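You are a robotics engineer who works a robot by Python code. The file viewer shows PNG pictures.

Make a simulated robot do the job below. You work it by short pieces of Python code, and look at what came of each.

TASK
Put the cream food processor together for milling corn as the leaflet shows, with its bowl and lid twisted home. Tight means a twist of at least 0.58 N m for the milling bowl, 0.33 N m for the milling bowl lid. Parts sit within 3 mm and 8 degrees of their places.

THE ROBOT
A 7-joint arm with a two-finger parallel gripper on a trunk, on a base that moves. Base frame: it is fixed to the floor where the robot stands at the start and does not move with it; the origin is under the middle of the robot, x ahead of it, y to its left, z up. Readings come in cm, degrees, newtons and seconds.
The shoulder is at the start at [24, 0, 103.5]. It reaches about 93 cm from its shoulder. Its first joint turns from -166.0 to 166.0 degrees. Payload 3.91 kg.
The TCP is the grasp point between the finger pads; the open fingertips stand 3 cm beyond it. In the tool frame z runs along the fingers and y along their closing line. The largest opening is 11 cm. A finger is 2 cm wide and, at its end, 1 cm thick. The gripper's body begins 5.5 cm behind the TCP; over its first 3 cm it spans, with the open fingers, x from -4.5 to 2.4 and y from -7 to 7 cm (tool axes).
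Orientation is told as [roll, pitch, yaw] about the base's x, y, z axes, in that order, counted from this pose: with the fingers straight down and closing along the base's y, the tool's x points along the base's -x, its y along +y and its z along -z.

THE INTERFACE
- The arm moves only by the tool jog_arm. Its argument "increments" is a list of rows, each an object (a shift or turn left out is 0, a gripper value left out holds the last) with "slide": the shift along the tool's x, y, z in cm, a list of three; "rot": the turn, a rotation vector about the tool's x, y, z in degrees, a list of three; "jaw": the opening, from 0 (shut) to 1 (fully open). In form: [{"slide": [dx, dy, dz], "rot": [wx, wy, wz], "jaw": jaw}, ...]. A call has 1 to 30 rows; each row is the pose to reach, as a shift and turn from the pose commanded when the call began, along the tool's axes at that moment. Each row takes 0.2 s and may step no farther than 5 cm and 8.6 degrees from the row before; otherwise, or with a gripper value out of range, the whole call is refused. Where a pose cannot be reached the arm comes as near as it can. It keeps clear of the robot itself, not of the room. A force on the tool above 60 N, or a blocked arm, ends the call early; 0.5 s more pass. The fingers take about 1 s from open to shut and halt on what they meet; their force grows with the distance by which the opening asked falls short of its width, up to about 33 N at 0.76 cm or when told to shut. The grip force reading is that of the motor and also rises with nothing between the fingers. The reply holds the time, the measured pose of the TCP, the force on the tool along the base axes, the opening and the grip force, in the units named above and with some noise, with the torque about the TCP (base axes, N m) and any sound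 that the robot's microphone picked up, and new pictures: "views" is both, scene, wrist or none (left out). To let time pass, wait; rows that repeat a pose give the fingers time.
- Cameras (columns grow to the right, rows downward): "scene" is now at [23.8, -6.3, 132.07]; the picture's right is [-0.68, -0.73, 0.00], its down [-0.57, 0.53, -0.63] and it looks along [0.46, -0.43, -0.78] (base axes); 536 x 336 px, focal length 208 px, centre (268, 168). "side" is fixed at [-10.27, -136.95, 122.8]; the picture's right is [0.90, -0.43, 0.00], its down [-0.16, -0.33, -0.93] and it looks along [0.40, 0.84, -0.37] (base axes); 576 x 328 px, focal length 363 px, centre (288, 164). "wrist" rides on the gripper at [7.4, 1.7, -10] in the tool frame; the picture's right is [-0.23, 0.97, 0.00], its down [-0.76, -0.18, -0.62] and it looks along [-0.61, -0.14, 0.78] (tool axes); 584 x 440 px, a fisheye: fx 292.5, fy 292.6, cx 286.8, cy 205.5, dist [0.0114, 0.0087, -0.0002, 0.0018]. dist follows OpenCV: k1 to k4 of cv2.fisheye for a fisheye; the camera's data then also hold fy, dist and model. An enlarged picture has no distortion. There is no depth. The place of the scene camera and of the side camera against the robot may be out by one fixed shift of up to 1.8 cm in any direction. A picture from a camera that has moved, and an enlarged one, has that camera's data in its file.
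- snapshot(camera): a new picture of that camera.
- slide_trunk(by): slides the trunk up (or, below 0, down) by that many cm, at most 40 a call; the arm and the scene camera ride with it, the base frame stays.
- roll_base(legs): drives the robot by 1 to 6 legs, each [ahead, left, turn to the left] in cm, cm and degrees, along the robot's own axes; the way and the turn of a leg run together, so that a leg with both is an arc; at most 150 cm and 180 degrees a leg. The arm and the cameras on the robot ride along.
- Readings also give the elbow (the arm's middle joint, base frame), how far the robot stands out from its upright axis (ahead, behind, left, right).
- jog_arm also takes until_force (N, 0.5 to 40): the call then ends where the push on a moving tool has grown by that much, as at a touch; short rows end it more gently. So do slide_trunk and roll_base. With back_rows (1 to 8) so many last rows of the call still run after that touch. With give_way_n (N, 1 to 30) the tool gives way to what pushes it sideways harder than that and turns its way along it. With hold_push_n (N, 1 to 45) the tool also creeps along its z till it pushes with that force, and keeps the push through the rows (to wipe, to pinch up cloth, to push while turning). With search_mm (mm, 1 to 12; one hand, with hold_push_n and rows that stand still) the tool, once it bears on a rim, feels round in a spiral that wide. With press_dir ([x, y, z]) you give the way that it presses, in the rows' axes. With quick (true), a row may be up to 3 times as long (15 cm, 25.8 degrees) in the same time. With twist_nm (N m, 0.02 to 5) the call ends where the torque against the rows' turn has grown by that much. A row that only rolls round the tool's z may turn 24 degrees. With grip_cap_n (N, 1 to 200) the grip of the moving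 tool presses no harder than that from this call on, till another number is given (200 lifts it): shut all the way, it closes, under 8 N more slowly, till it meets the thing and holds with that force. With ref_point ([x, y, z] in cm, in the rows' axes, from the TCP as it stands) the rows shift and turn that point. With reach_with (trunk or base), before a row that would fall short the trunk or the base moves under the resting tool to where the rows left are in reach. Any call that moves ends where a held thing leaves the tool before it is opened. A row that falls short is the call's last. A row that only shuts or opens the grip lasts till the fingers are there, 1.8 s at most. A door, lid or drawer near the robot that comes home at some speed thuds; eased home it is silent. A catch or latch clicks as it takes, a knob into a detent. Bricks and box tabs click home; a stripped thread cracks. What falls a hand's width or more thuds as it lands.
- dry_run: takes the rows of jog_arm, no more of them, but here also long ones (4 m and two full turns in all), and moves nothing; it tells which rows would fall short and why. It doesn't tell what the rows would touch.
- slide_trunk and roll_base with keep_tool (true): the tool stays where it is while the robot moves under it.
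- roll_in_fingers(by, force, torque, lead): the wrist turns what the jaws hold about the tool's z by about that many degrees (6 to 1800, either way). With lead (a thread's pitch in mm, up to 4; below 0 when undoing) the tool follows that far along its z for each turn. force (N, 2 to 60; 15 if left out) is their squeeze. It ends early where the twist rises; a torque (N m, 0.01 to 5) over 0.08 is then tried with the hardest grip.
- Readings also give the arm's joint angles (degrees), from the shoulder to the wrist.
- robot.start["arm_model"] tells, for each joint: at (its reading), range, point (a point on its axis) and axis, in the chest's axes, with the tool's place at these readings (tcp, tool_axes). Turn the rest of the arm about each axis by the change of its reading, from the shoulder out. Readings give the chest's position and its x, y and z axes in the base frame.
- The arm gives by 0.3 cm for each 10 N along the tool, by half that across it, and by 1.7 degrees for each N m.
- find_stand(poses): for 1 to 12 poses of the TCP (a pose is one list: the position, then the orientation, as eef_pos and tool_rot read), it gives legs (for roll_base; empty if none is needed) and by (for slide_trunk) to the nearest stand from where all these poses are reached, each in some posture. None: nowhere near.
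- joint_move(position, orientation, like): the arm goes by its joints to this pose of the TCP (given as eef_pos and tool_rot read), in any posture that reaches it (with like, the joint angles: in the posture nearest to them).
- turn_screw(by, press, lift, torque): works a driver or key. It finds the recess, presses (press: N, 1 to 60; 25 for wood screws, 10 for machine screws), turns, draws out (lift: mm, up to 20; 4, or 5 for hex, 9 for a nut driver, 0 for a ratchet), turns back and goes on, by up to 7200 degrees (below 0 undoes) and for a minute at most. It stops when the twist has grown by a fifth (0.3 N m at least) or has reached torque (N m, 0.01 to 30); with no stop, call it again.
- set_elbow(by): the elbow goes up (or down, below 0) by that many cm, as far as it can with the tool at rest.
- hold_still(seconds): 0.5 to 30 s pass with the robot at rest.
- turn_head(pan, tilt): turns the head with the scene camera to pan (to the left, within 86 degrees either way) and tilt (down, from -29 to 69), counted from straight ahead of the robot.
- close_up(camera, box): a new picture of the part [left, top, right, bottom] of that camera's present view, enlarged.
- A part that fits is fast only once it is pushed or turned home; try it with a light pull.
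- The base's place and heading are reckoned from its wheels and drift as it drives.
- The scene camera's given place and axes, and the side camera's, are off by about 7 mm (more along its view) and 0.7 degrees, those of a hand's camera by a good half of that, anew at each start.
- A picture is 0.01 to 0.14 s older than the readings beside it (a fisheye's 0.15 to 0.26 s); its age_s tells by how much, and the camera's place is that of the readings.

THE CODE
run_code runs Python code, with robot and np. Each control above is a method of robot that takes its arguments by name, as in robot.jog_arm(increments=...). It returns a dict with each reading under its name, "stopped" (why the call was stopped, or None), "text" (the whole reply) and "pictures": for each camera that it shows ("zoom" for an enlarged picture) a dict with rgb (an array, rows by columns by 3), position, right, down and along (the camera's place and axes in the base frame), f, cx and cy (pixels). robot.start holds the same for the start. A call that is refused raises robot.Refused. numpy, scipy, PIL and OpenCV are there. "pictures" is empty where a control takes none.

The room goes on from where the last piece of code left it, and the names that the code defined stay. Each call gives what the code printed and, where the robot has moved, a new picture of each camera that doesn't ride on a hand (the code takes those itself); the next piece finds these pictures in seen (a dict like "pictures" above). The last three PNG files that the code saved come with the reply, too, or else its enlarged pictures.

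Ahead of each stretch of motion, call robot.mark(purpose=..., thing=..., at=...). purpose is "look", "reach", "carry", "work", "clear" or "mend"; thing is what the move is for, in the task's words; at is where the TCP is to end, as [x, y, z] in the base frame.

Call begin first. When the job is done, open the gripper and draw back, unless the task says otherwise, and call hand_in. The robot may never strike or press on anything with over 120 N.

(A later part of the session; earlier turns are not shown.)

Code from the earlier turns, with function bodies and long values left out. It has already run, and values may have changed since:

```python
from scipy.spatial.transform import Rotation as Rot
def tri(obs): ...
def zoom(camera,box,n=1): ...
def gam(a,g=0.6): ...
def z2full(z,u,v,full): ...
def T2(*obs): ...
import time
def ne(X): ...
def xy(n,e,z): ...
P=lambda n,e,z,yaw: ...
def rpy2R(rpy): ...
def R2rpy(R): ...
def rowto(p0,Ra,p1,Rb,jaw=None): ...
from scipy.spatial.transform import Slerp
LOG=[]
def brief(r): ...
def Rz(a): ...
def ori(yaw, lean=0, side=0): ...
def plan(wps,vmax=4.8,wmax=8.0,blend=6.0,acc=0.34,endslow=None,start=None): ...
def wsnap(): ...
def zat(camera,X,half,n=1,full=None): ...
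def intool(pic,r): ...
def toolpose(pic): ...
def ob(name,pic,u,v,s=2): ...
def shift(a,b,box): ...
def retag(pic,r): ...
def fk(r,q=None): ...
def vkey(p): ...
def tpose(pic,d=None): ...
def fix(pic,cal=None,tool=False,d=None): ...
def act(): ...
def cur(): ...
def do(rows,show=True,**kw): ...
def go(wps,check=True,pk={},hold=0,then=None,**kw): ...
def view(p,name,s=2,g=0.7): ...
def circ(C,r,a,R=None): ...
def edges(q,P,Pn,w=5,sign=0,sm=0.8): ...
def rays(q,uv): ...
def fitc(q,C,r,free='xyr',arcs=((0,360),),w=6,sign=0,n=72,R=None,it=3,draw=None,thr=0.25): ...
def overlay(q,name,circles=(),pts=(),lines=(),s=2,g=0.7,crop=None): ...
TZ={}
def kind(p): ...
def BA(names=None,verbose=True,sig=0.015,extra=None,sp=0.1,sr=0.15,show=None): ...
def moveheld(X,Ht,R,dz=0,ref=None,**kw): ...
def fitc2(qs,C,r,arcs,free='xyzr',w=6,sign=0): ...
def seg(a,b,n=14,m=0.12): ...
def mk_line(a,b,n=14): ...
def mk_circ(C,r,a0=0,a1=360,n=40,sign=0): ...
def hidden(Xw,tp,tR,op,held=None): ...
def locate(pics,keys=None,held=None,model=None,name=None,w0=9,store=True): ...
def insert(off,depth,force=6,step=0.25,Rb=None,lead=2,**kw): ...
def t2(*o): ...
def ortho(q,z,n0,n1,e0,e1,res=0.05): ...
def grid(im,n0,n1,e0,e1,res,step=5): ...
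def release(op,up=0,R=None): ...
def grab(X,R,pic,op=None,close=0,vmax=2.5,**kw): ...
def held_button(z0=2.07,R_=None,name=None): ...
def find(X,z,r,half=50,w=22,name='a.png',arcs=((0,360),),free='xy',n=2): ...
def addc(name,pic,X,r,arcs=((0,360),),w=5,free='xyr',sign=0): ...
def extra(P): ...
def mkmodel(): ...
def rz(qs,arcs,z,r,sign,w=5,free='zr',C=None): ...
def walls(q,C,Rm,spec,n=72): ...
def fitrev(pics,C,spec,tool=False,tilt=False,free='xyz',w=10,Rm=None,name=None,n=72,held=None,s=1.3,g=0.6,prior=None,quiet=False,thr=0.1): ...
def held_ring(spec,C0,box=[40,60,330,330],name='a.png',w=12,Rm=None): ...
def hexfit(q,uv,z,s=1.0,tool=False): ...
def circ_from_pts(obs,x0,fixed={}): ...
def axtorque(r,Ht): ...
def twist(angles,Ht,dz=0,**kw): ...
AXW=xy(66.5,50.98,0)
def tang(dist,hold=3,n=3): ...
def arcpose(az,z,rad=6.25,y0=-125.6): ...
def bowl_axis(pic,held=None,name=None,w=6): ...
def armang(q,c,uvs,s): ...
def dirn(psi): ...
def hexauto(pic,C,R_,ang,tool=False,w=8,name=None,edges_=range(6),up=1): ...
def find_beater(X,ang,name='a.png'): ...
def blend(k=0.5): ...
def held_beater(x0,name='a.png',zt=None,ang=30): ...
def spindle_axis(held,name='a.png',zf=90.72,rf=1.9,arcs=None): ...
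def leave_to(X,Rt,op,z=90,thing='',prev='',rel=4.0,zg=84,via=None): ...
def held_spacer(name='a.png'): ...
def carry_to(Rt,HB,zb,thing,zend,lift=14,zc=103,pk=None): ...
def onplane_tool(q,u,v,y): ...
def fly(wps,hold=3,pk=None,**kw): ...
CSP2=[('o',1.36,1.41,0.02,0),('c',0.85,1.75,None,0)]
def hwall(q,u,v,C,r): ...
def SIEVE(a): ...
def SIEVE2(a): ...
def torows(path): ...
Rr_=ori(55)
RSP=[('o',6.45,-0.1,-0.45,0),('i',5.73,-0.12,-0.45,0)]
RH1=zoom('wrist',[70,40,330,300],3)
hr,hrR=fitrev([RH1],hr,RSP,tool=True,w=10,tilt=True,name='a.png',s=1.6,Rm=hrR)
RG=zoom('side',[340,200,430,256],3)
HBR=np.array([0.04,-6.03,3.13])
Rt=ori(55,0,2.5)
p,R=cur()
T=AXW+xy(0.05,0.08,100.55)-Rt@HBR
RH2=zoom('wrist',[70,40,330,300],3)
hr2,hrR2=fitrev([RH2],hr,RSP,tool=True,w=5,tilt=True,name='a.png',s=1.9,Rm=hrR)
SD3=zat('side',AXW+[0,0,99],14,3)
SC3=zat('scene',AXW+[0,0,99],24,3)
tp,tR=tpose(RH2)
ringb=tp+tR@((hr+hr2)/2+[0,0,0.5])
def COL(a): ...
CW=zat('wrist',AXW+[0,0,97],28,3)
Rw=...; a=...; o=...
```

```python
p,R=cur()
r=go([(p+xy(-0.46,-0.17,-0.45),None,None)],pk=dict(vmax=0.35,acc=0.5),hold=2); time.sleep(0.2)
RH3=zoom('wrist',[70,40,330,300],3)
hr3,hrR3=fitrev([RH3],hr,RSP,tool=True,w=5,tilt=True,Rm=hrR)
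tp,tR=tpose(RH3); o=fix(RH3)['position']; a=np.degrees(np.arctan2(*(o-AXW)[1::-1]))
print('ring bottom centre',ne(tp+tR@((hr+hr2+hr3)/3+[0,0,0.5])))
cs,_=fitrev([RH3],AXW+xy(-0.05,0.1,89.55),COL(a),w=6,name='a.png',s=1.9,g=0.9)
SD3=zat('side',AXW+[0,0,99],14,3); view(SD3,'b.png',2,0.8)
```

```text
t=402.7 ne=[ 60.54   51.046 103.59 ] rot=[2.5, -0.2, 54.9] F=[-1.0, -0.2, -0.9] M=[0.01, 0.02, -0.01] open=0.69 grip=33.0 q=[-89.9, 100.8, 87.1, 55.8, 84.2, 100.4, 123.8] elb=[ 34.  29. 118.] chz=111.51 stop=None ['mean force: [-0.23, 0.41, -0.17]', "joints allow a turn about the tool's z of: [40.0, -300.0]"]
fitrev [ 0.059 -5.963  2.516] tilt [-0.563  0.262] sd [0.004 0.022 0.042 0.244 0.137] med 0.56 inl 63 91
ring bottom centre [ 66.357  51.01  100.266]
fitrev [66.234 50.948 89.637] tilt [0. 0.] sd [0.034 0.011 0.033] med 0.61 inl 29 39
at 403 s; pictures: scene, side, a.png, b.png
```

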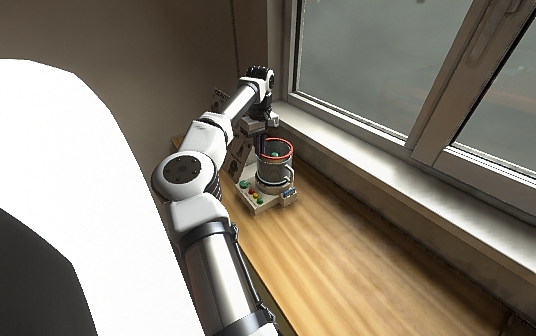

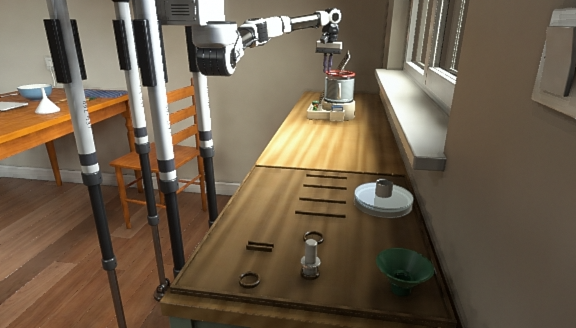

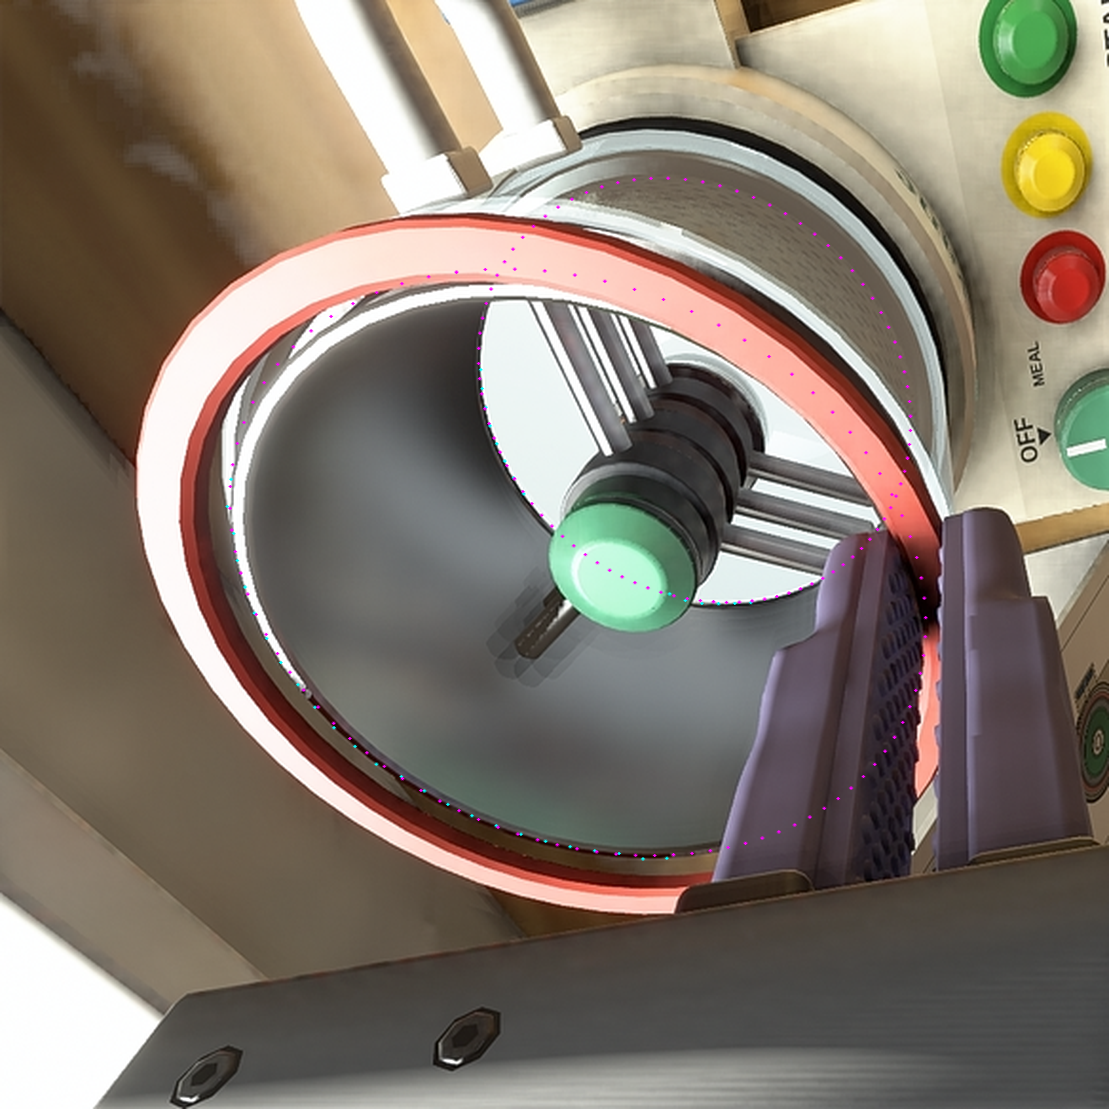

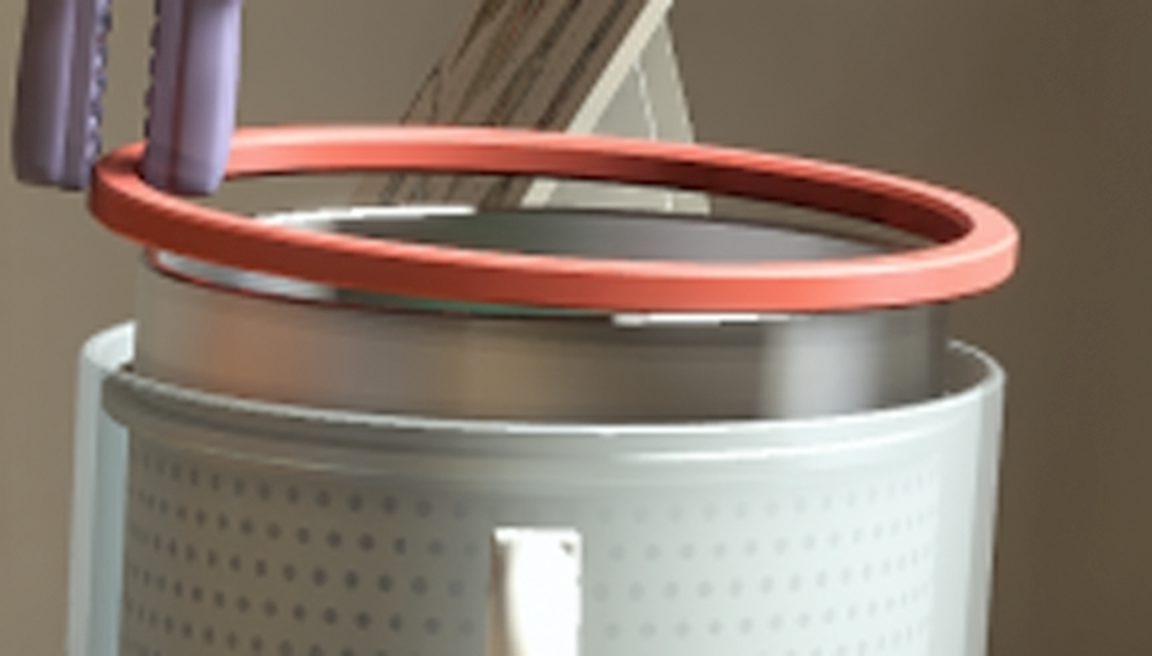

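```python
p,R=cur()
rows=[rowto(p,R,p+xy(dn,de,-dz),R) for dn,de,dz in ((-0.04,-0.05,0.18),(-0.08,-0.06,0.36),(-0.12,-0.06,0.54),(-0.14,-0.06,0.7),(-0.14,-0.06,0.85),(-0.14,-0.06,1.0),(-0.14,-0.06,1.12))]
r=do(rows,until_force=3); time.sleep(0.4)
RH4=zoom('wrist',[70,40,330,300],3)
hr4,hrR4=fitrev([RH4],hr,RSP,tool=True,w=5,tilt=True,Rm=hrR); view(RH4,'a.png',1.9,1.0)
SD3=zat('side',AXW+[0,0,99],14,3); view(SD3,'b.png',2,0.8)
SC3=zat('scene',AXW+[0,0,99],24,3); view(SC3,'c.png',2,0.8)
```

```text
t=404.3 ne=[ 60.461  51.088 102.97 ] rot=[2.5, -0.2, 54.9] F=[0.0, -0.3, 0.9] M=[0.0, 0.03, 0.02] open=0.68 grip=33.1 q=[-90.4, 100.4, 87.3, 56.7, 84.3, 99.9, 123.3] elb=[ 33.  29. 118.] chz=111.51 stop=stopped in row 5: the force on the tool changed by as much as was asked; the commanded pose now lies on the row's line, as far along as the tool got ["joints allow a turn about the tool's z of: [40.0, -290.0]", "stopped in row 5: the force on the tool changed by as much as was asked; the commanded pose now lies on the row's line, as far along as the tool got"]
fitrev [ 0.043 -6.068  2.649] tilt [1.56  0.936] sd [0.004 0.014 0.026 0.2   0.109] med 0.48 inl 63 88
at 404 s; pictures: scene, side, a.png, b.png, c.png
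```

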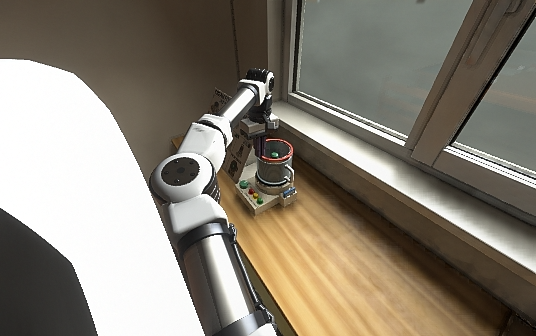

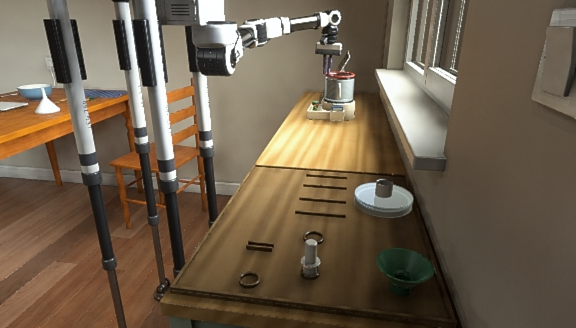

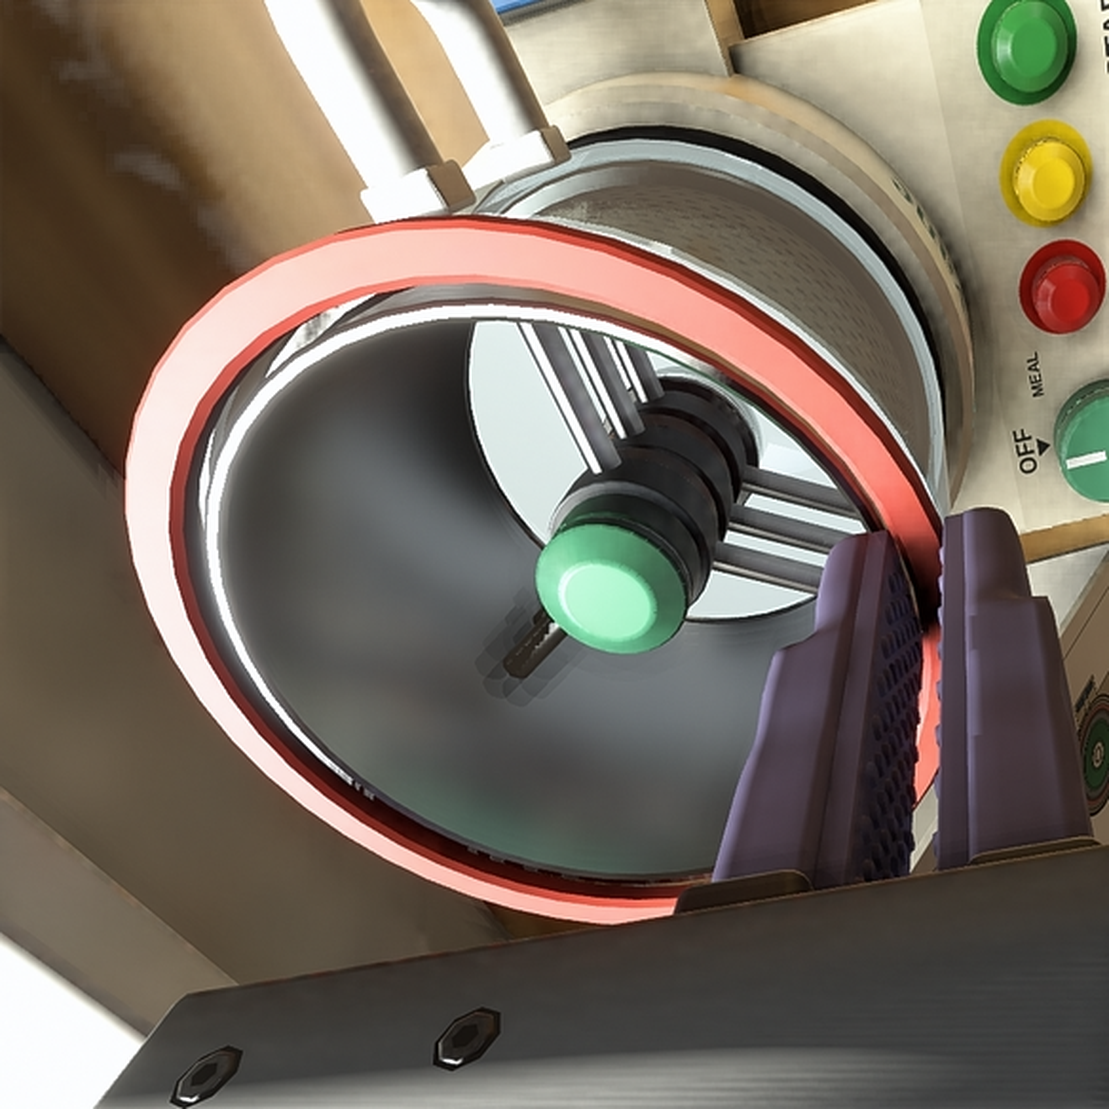

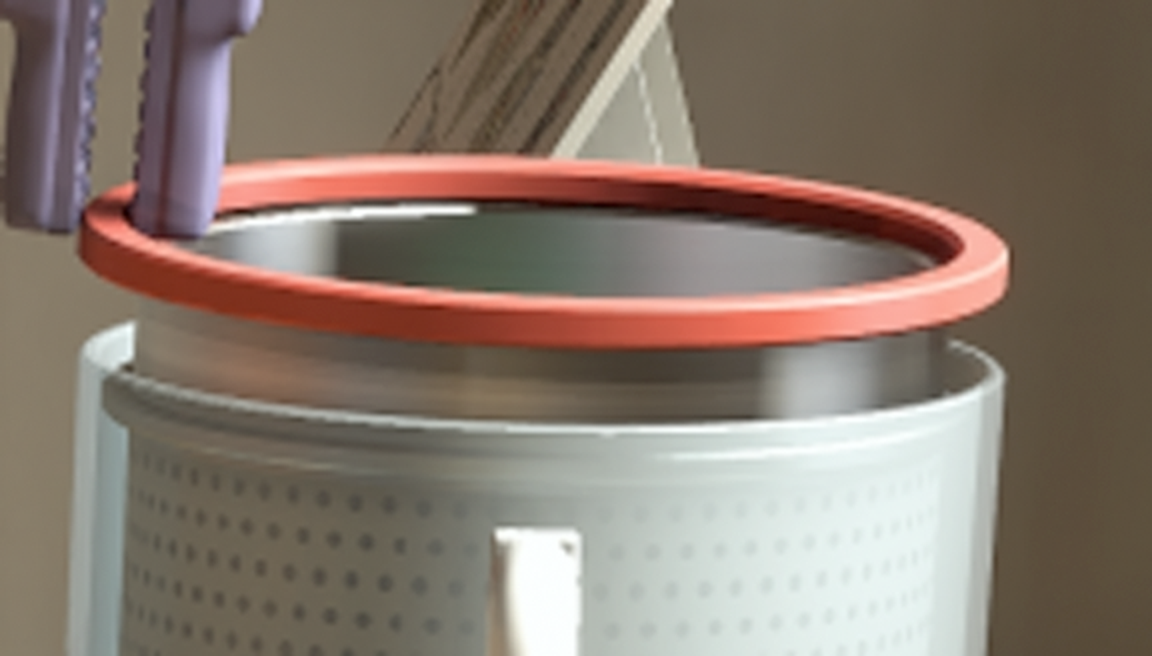

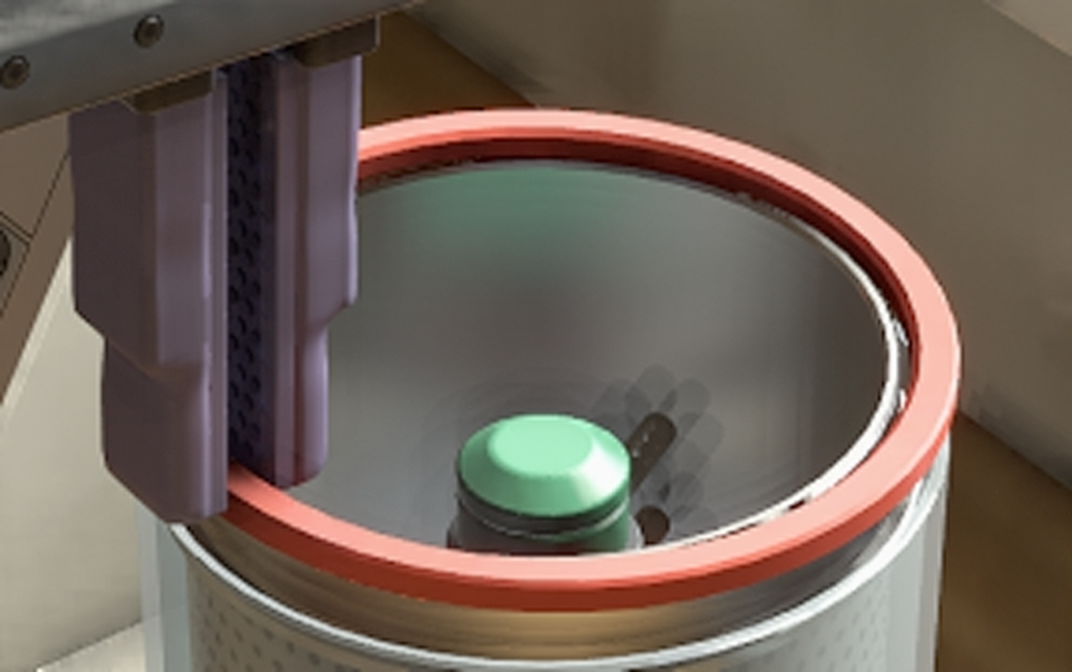

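```python
tp,tR=tpose(RH4); o=fix(RH4)['position']; a=np.degrees(np.arctan2(*(o-AXW)[1::-1]))
def COL2(a): return [('c',5.39,10.22,None,0,((a-70,a+20),)),('c',5.42,0.04,None,0,((a+180-70,a+180-40),(a+180+15,a+180+45))),('c',5.41,10.2,None,0,((a+180-90,a+180-20),))]
cs,_=fitrev([RH4],AXW+xy(-0.05,0.15,89.5),COL2(a),w=6,name='a.png',s=1.9,g=0.9)
hr4,hrR4=fitrev([RH4],hr4,RSP[:1],tool=True,w=4,tilt=True,Rm=hrR4,name='b.png',s=1.9,g=1.0)
print('ring bottom',ne(tp+tR@(hr4-0.5*hrR4[:,2])),'normal',ne(tR@hrR4[:,2]),'collar top z',cs[2]+10.28)
```

```text
fitrev [66.364 51.011 89.724] tilt [0. 0.] sd [0.018 0.013 0.025] med 0.73 inl 22 35
fitrev [ 0.023 -6.158  2.856] tilt [2.028 0.282] sd [0.005 0.024 0.043 0.298 0.18 ] med 0.37 inl 34 44
ring bottom [66.511 50.927 99.356] normal [-0.022  0.015  1.   ] collar top z 100.00382708000497
at 404 s; pictures: a.png, b.png
```

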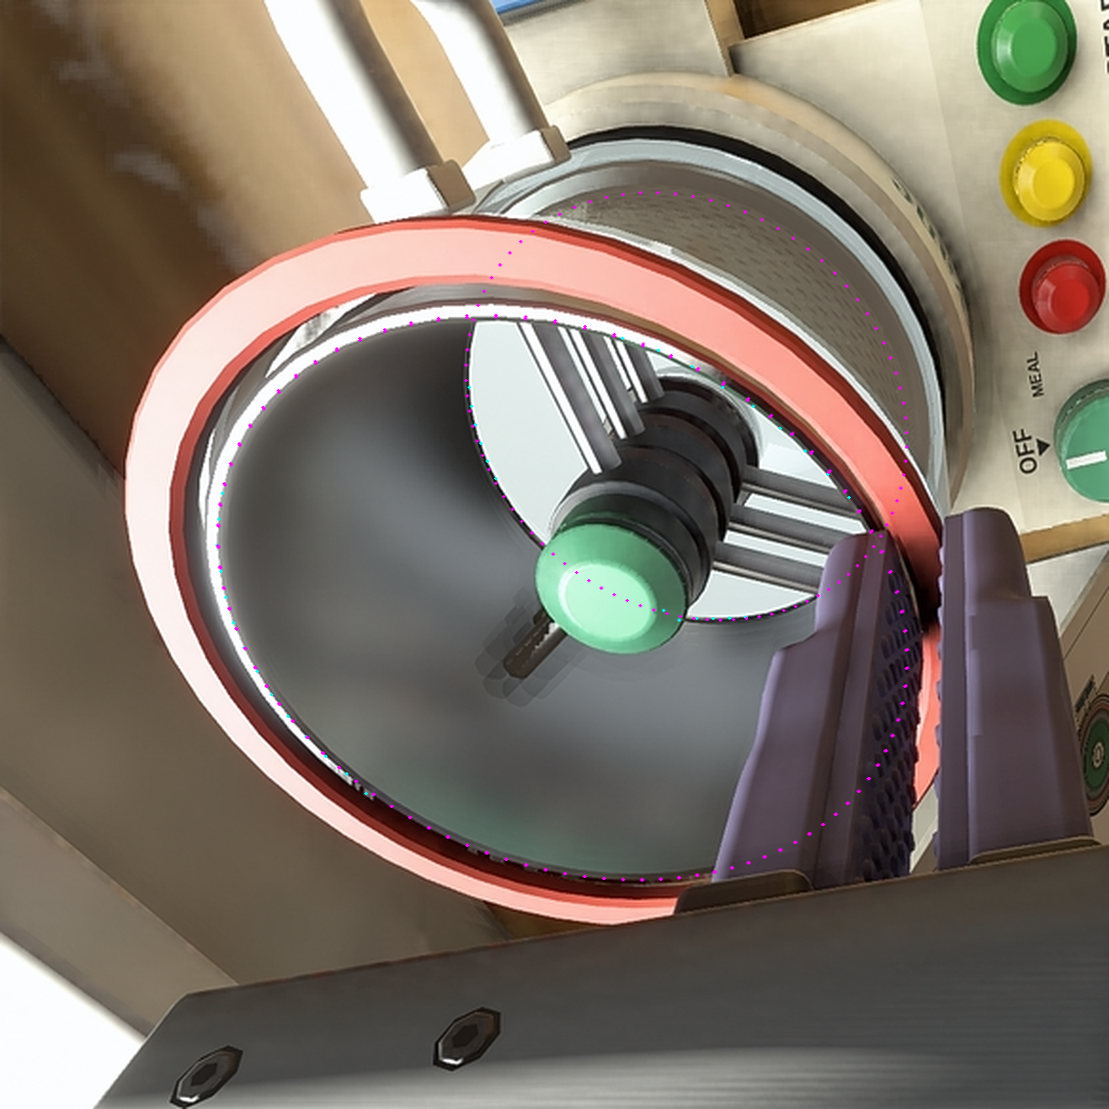

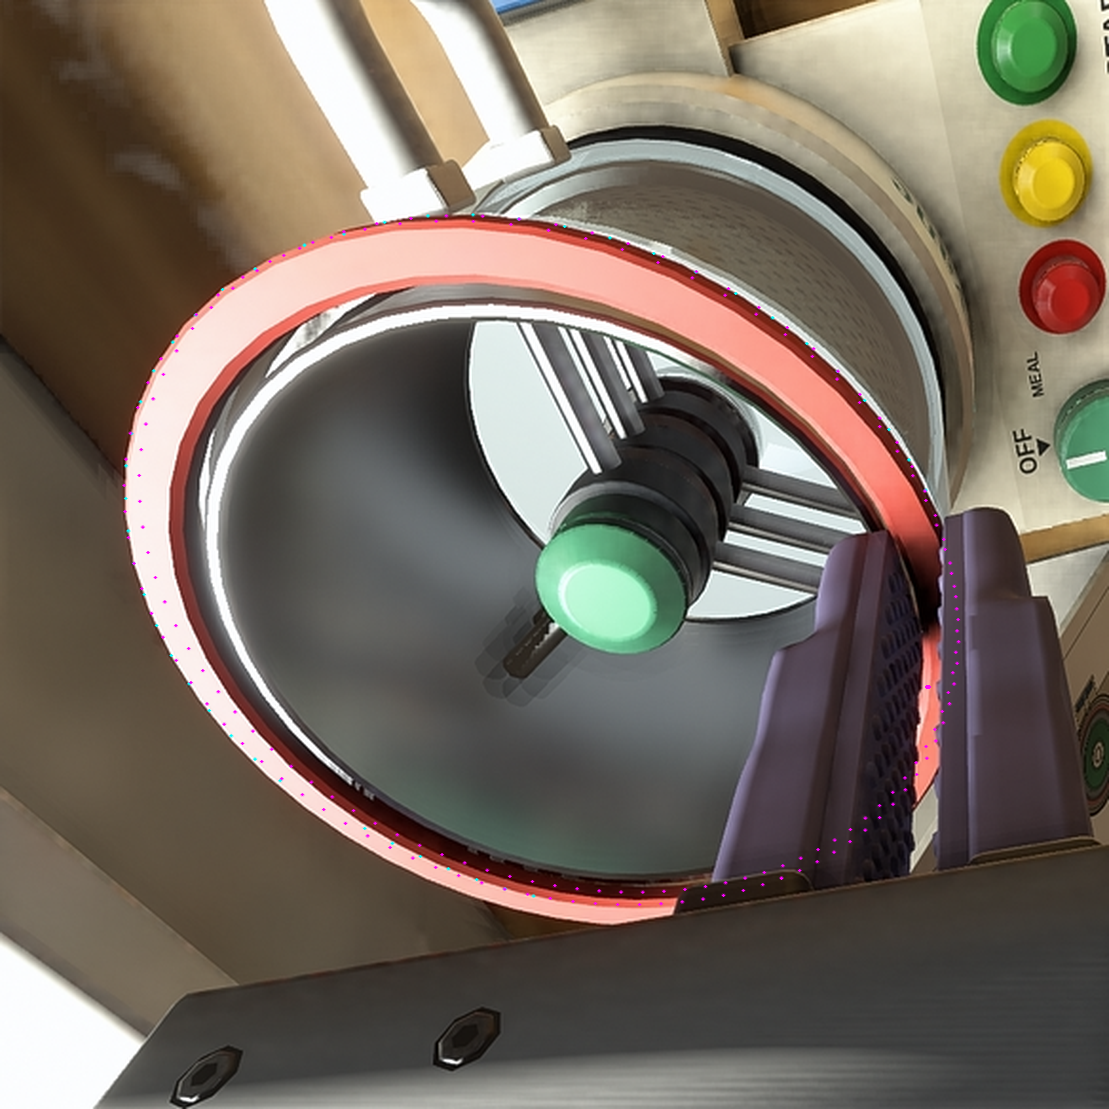

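```python
p,R=cur()
rows=[rowto(p,R,p+xy(dn,de,-dz),R) for dn,de,dz in ((0.01,0.08,0.0),(0.02,0.15,0.0),(0.02,0.15,0.1),(0.02,0.15,0.2),(0.02,0.15,0.3))]
r=do(rows,until_force=4); time.sleep(0.4)
RH4=zoom('wrist',[70,40,330,300],3); view(RH4,'a.png',1.9,1.0)
SD3=zat('side',AXW+[0,0,99],14,3); view(SD3,'b.png',2,0.8)
SC3=zat('scene',AXW+[0,0,99],24,3); view(SC3,'c.png',2,0.8)
```

```text
t=405.7 ne=[ 60.394  50.992 102.75 ] rot=[2.5, -0.2, 54.9] F=[0.3, 0.4, 2.4] M=[0.01, 0.04, -0.01] open=0.68 grip=33.2 q=[-90.3, 100.2, 87.4, 56.4, 84.4, 99.7, 123.6] elb=[ 33.  28. 118.] chz=111.51 stop=None ["joints allow a turn about the tool's z of: [40.0, -300.0]"]
at 406 s; pictures: scene, side, a.png, b.png, c.png
```

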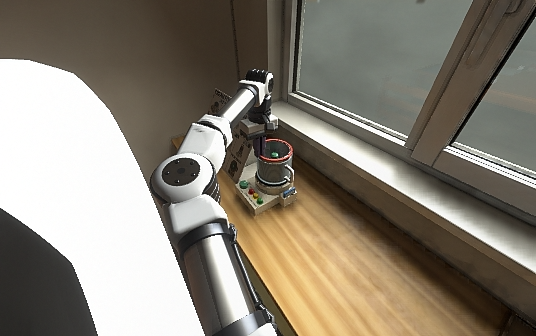

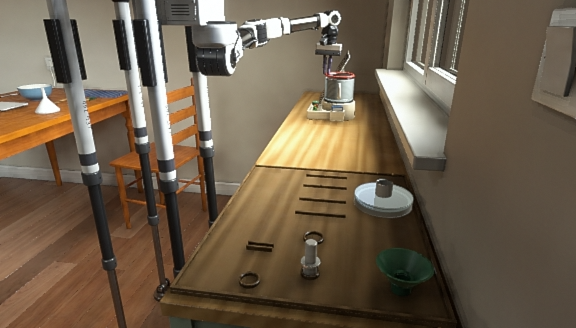

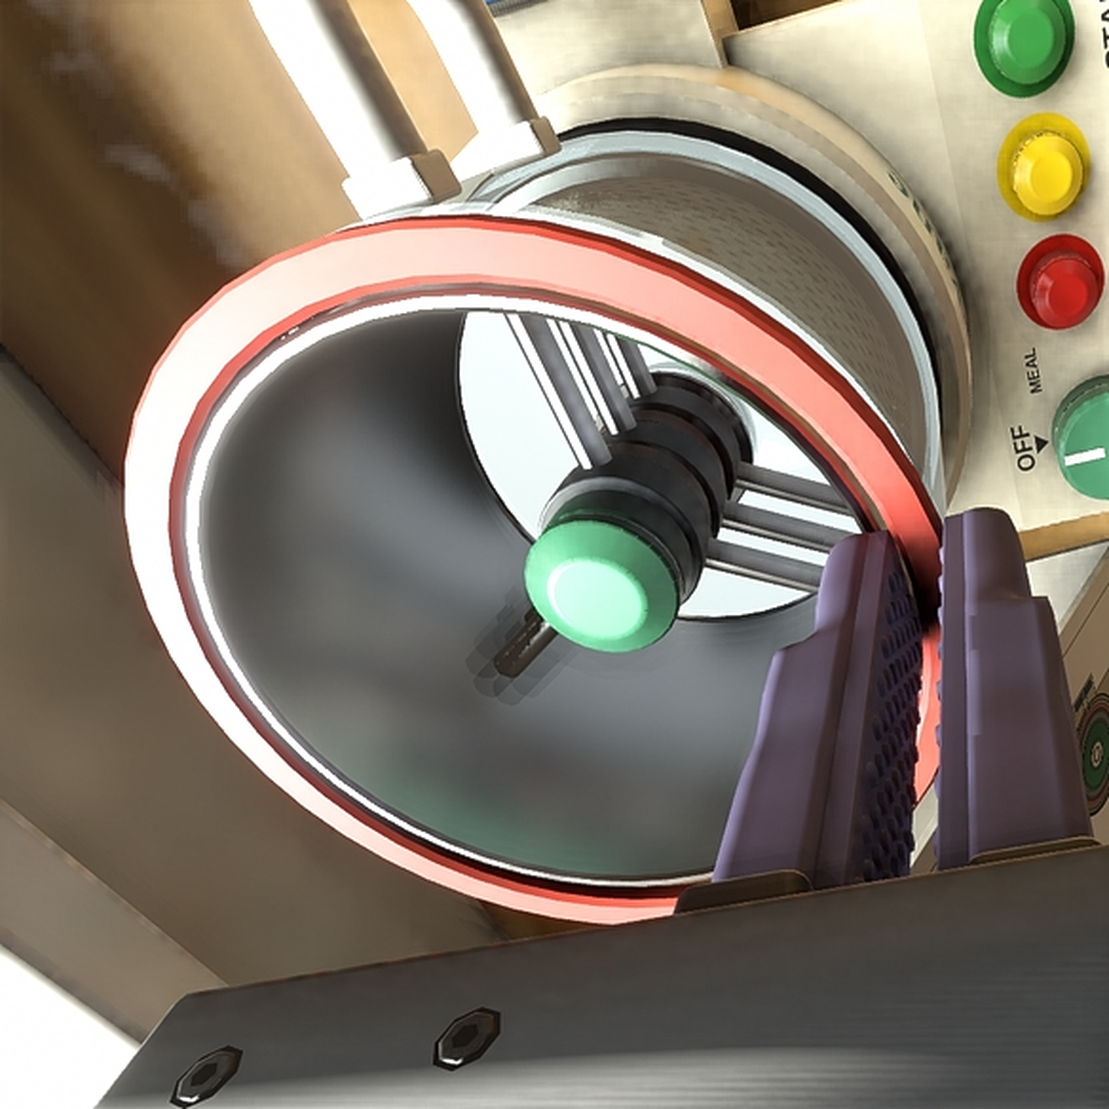

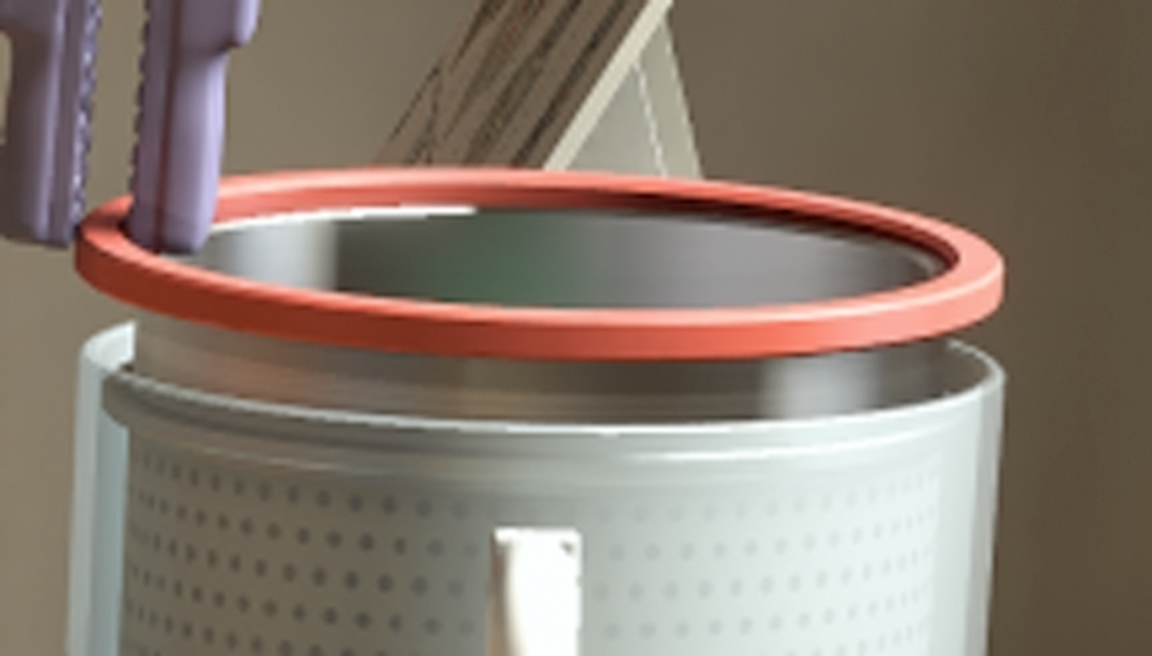

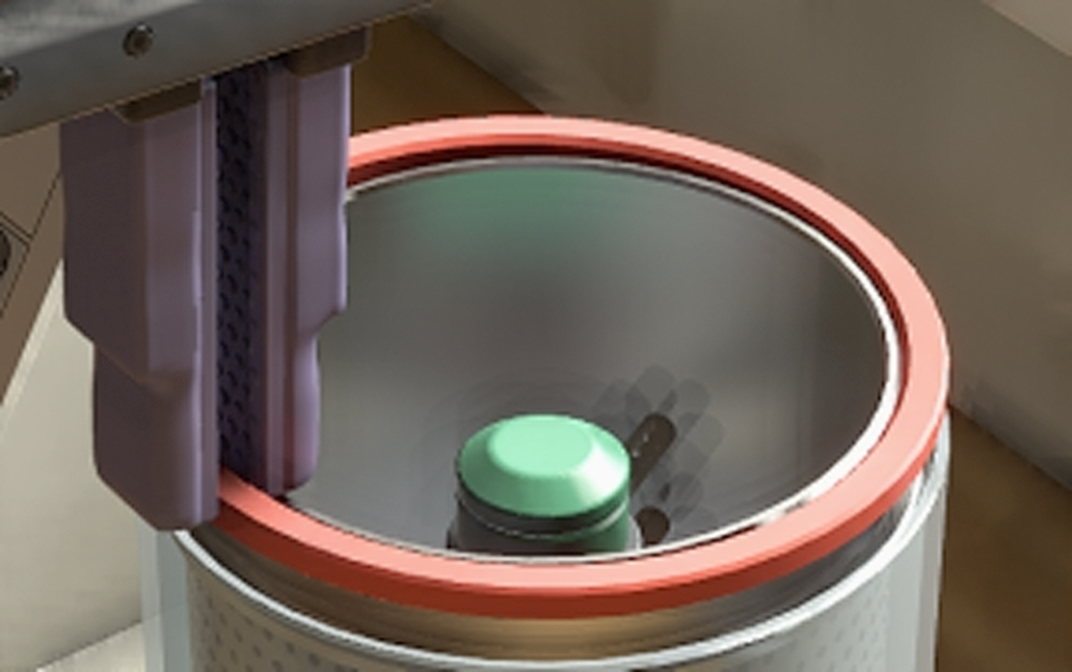

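```python
p,R=cur()
robot.mark(purpose='clear',thing='red ring',at=[p[0],p[1],106])
r=release(2.0); brief(r); time.sleep(0.4)
RH4=zoom('wrist',[70,40,330,300],3); view(RH4,'a.png',1.6,1.0)
SD3=zat('side',AXW+[0,0,99],14,3); view(SD3,'b.png',2,0.8)
LS=zoom('side',[345,168,425,224],3); view(LS,'c.png',2,0.8)
```

```text
t=406.6 ne=[ 60.431  51.201 102.66 ] rot=[2.5, -0.2, 54.9] F=[0.3, 0.1, 0.9] M=[0.02, 0.04, 0.02] open=1.97 grip=0.1 q=[-90.4, 100.1, 87.4, 56.5, 84.4, 99.6, 123.6] elb=[ 33.  28. 118.] chz=111.5 stop=None ['mean force: [0.22, -0.34, 1.68]', "joints allow a turn about the tool's z of: [40.0, -300.0]"]
at 407 s; pictures: scene, side, a.png, b.png, c.png
```

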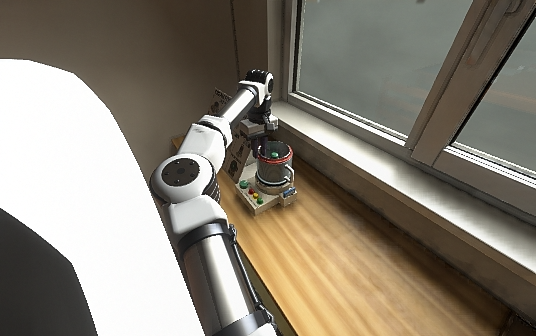

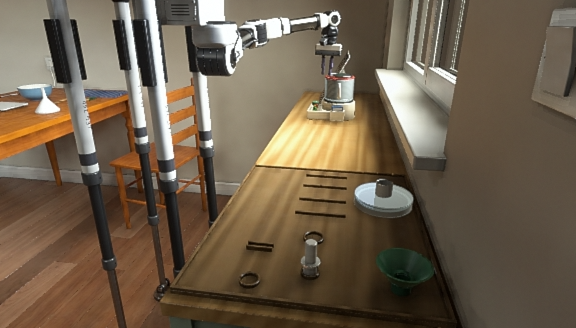

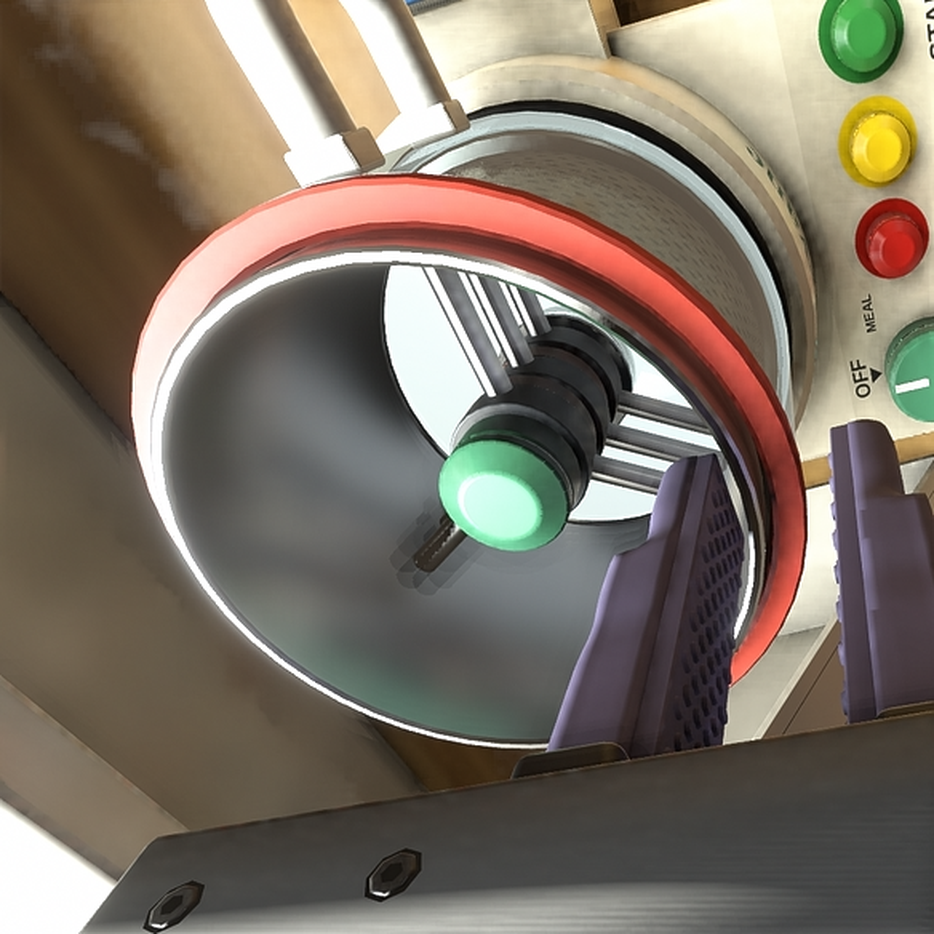

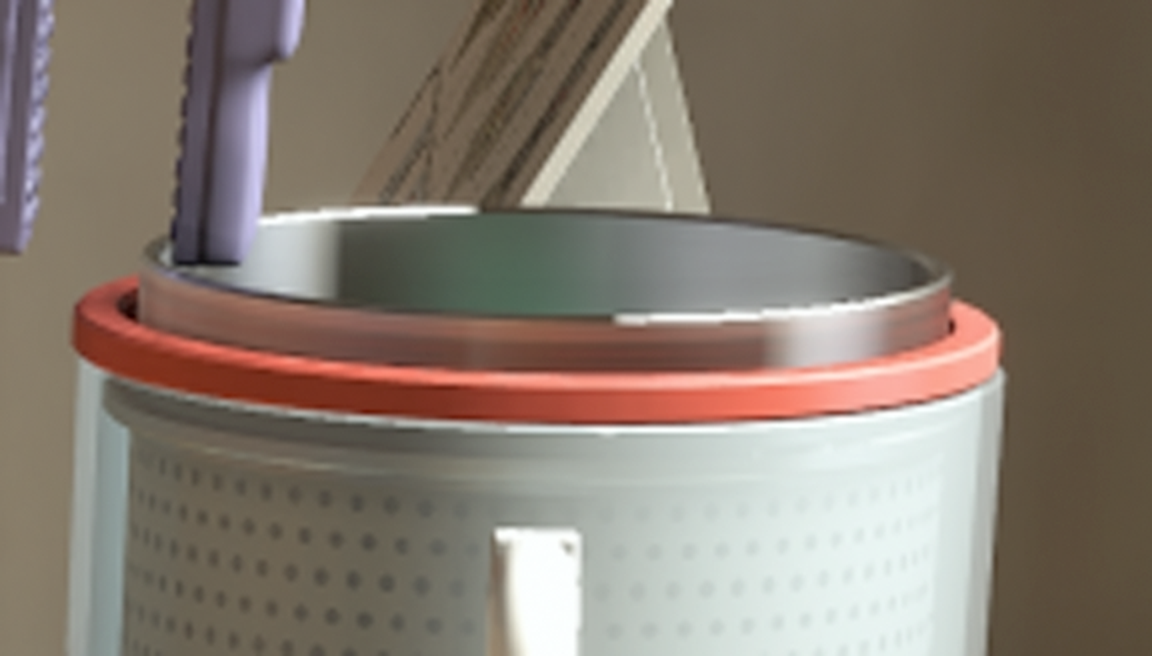

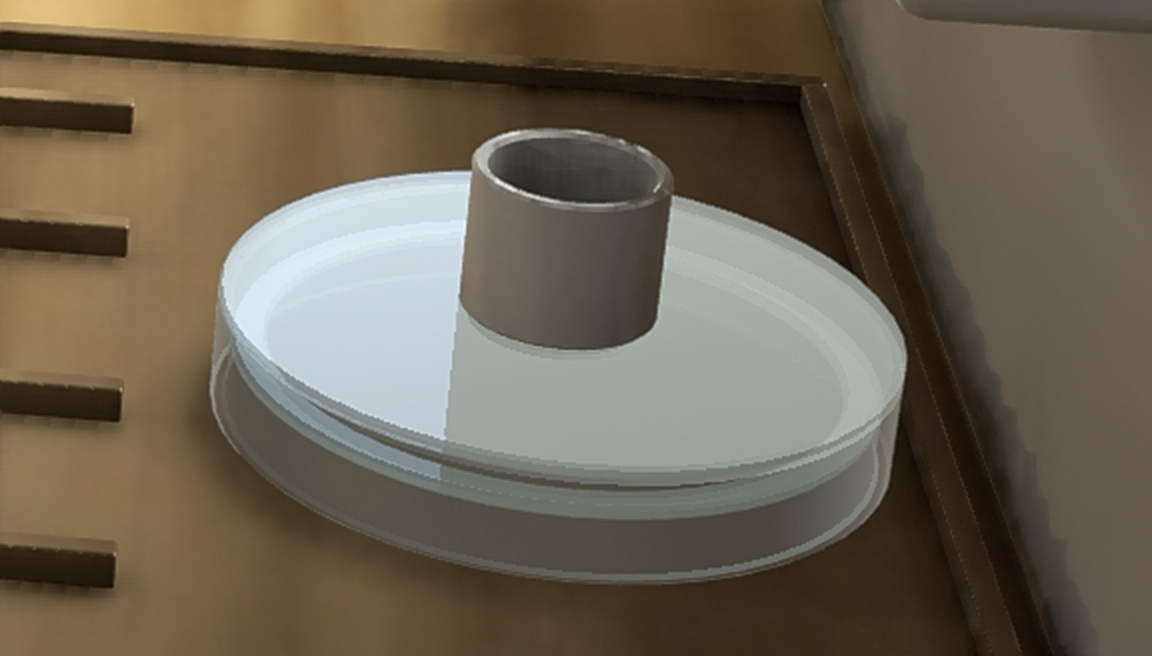

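```python
TL=TZ['lid']
ch=circ_from_pts([(LS,2,[(471,160),(560,128),(674,182),(590,212),(510,197),(640,148)]),(TL,2,[(604,168),(690,111),(736,140),(650,207),(715,188),(630,128)])],[*xy(81.34,-35.89,86.55),1.95])
cb=circ_from_pts([(LS,2,[(460,298),(500,336),(570,349),(630,342),(657,320)]),(TL,2,[(636,250),(680,271),(730,258),(760,215)])],[*ch[:2],83.5,1.95])
lt=circ_from_pts([(LS,2,[(220,280),(300,198),(440,171),(760,222),(860,280),(907,355)]),(TL,2,[(476,270),(520,175),(620,102),(750,70),(850,95),(915,180)])],[*ch[:2],83.4,6.8])
lb=circ_from_pts([(LS,2,[(212,400),(260,480),(400,550),(620,586),(800,560),(885,495)]),(TL,2,[(540,402),(670,447),(800,412),(880,355),(930,265)])],[*ch[:2],80.9,6.8])
print([ (round(l['time'],1),l['moment'],l['ft_force'],l['tool_rot'][2],l['eef_pos'][2],l['stopped']) for l in LOG if abs(l['moment'][2])>0.12][:30])
```

```text
[ 81.186 -35.731  86.492] 2.024 rms 0.077
[ 81.259 -35.748  83.408] 2.009 rms 0.045
[ 81.16  -35.762  83.359] 6.815 rms 0.146
[ 81.307 -35.806  80.8  ] 6.882 rms 0.052
[(173.9, [0.04, 0.0, 0.27], [-1.0, -2.9, 1.6], 92.4, 97.92, "stopped in row 28: the force on the tool changed by as much as was asked; the commanded pose now lies on the row's line, as far along as the tool got"), (175.2, [0.03, 0.02, 0.27], [-1.3, -5.6, 3.8], 89.3, 97.92, None), (176.5, [0.06, 0.04, 0.23], [-4.4, -10.2, 3.1], 89.0, 97.92, None), (193.8, [0.11, -0.08, 0.17], [-4.0, -1.3, -0.5], 52.7, 97.72, "stopped in row 23: the force on the tool changed by as much as was asked; the commanded pose now lies on the row's line, as far along as the tool got"), (334.0, [0.1, -0.03, 0.14], [0.2, 1.3, -0.1], 145.1, 92.95, None)]
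at 407 s; pictures: none, as the robot has not moved
```

```python
LD=xy(81.25,-35.77,80.88); Rl=ori(-35,14); UL=dirn(0)
GL=np.array([LD[0],LD[1],86.8])-UL*0.4; Hv=GL-UL*4.5+[0,0,4.5]
blend(); p,R=cur()
robot.mark(purpose='reach',thing='milling bowl lid',at=list(GL))
Rm=Slerp([0,1],Rot.from_matrix(np.array([R,Rl])))([0.15,0.62]).as_matrix()
r=fly([(np.array([p[0],p[1],106.5]),R,None),(xy(61.5,32,105.5),Rm[0],3),(xy(64,-7,102),Rm[1],5.4),(Hv+xy(-4,4,4.5),Rl,5.4),(Hv,Rl,5.4)])
LW=zoom('wrist',[170,40,400,270],3); view(LW,'b.png',1.8,0.8)
LSP=[('o',2.0,5.55,2.55,0),('i',1.72,5.6,None,0)]
cl,_=fitrev([LW],LD,LSP,w=10,free='xy',name='a.png',s=1.8,g=0.8)
cl2,_=fitrev([LW],cl,[('o',6.85,2.45,0.03,0)],w=6)
```

```text
blend [ 0.04 -0.22  0.1 ]
t=411.4 ne=[ 76.097 -35.906  91.29 ] rot=[-0.1, -14.0, -34.9] F=[0.1, 0.0, 0.8] M=[0.03, -0.03, -0.02] open=5.4 grip=0.0 q=[-15.2, 101.2, 99.5, 103.1, 95.3, 77.8, 90.9] elb=[ 65.  -1. 118.] chz=111.51 stop=None ['mean force: [-0.05, -0.57, 0.12]', "joints allow a turn about the tool's z of: [80.0, -280.0]"]
fitrev [ 81.404 -35.97   80.88 ] tilt [0. 0.] sd [0.004 0.004] med 0.42 inl 81 106
fitrev [ 81.306 -35.985  80.963] tilt [0. 0.] sd [0.007 0.008 0.01 ] med 0.3 inl 43 51
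at 411 s; pictures: scene, side, b.png, a.png
```

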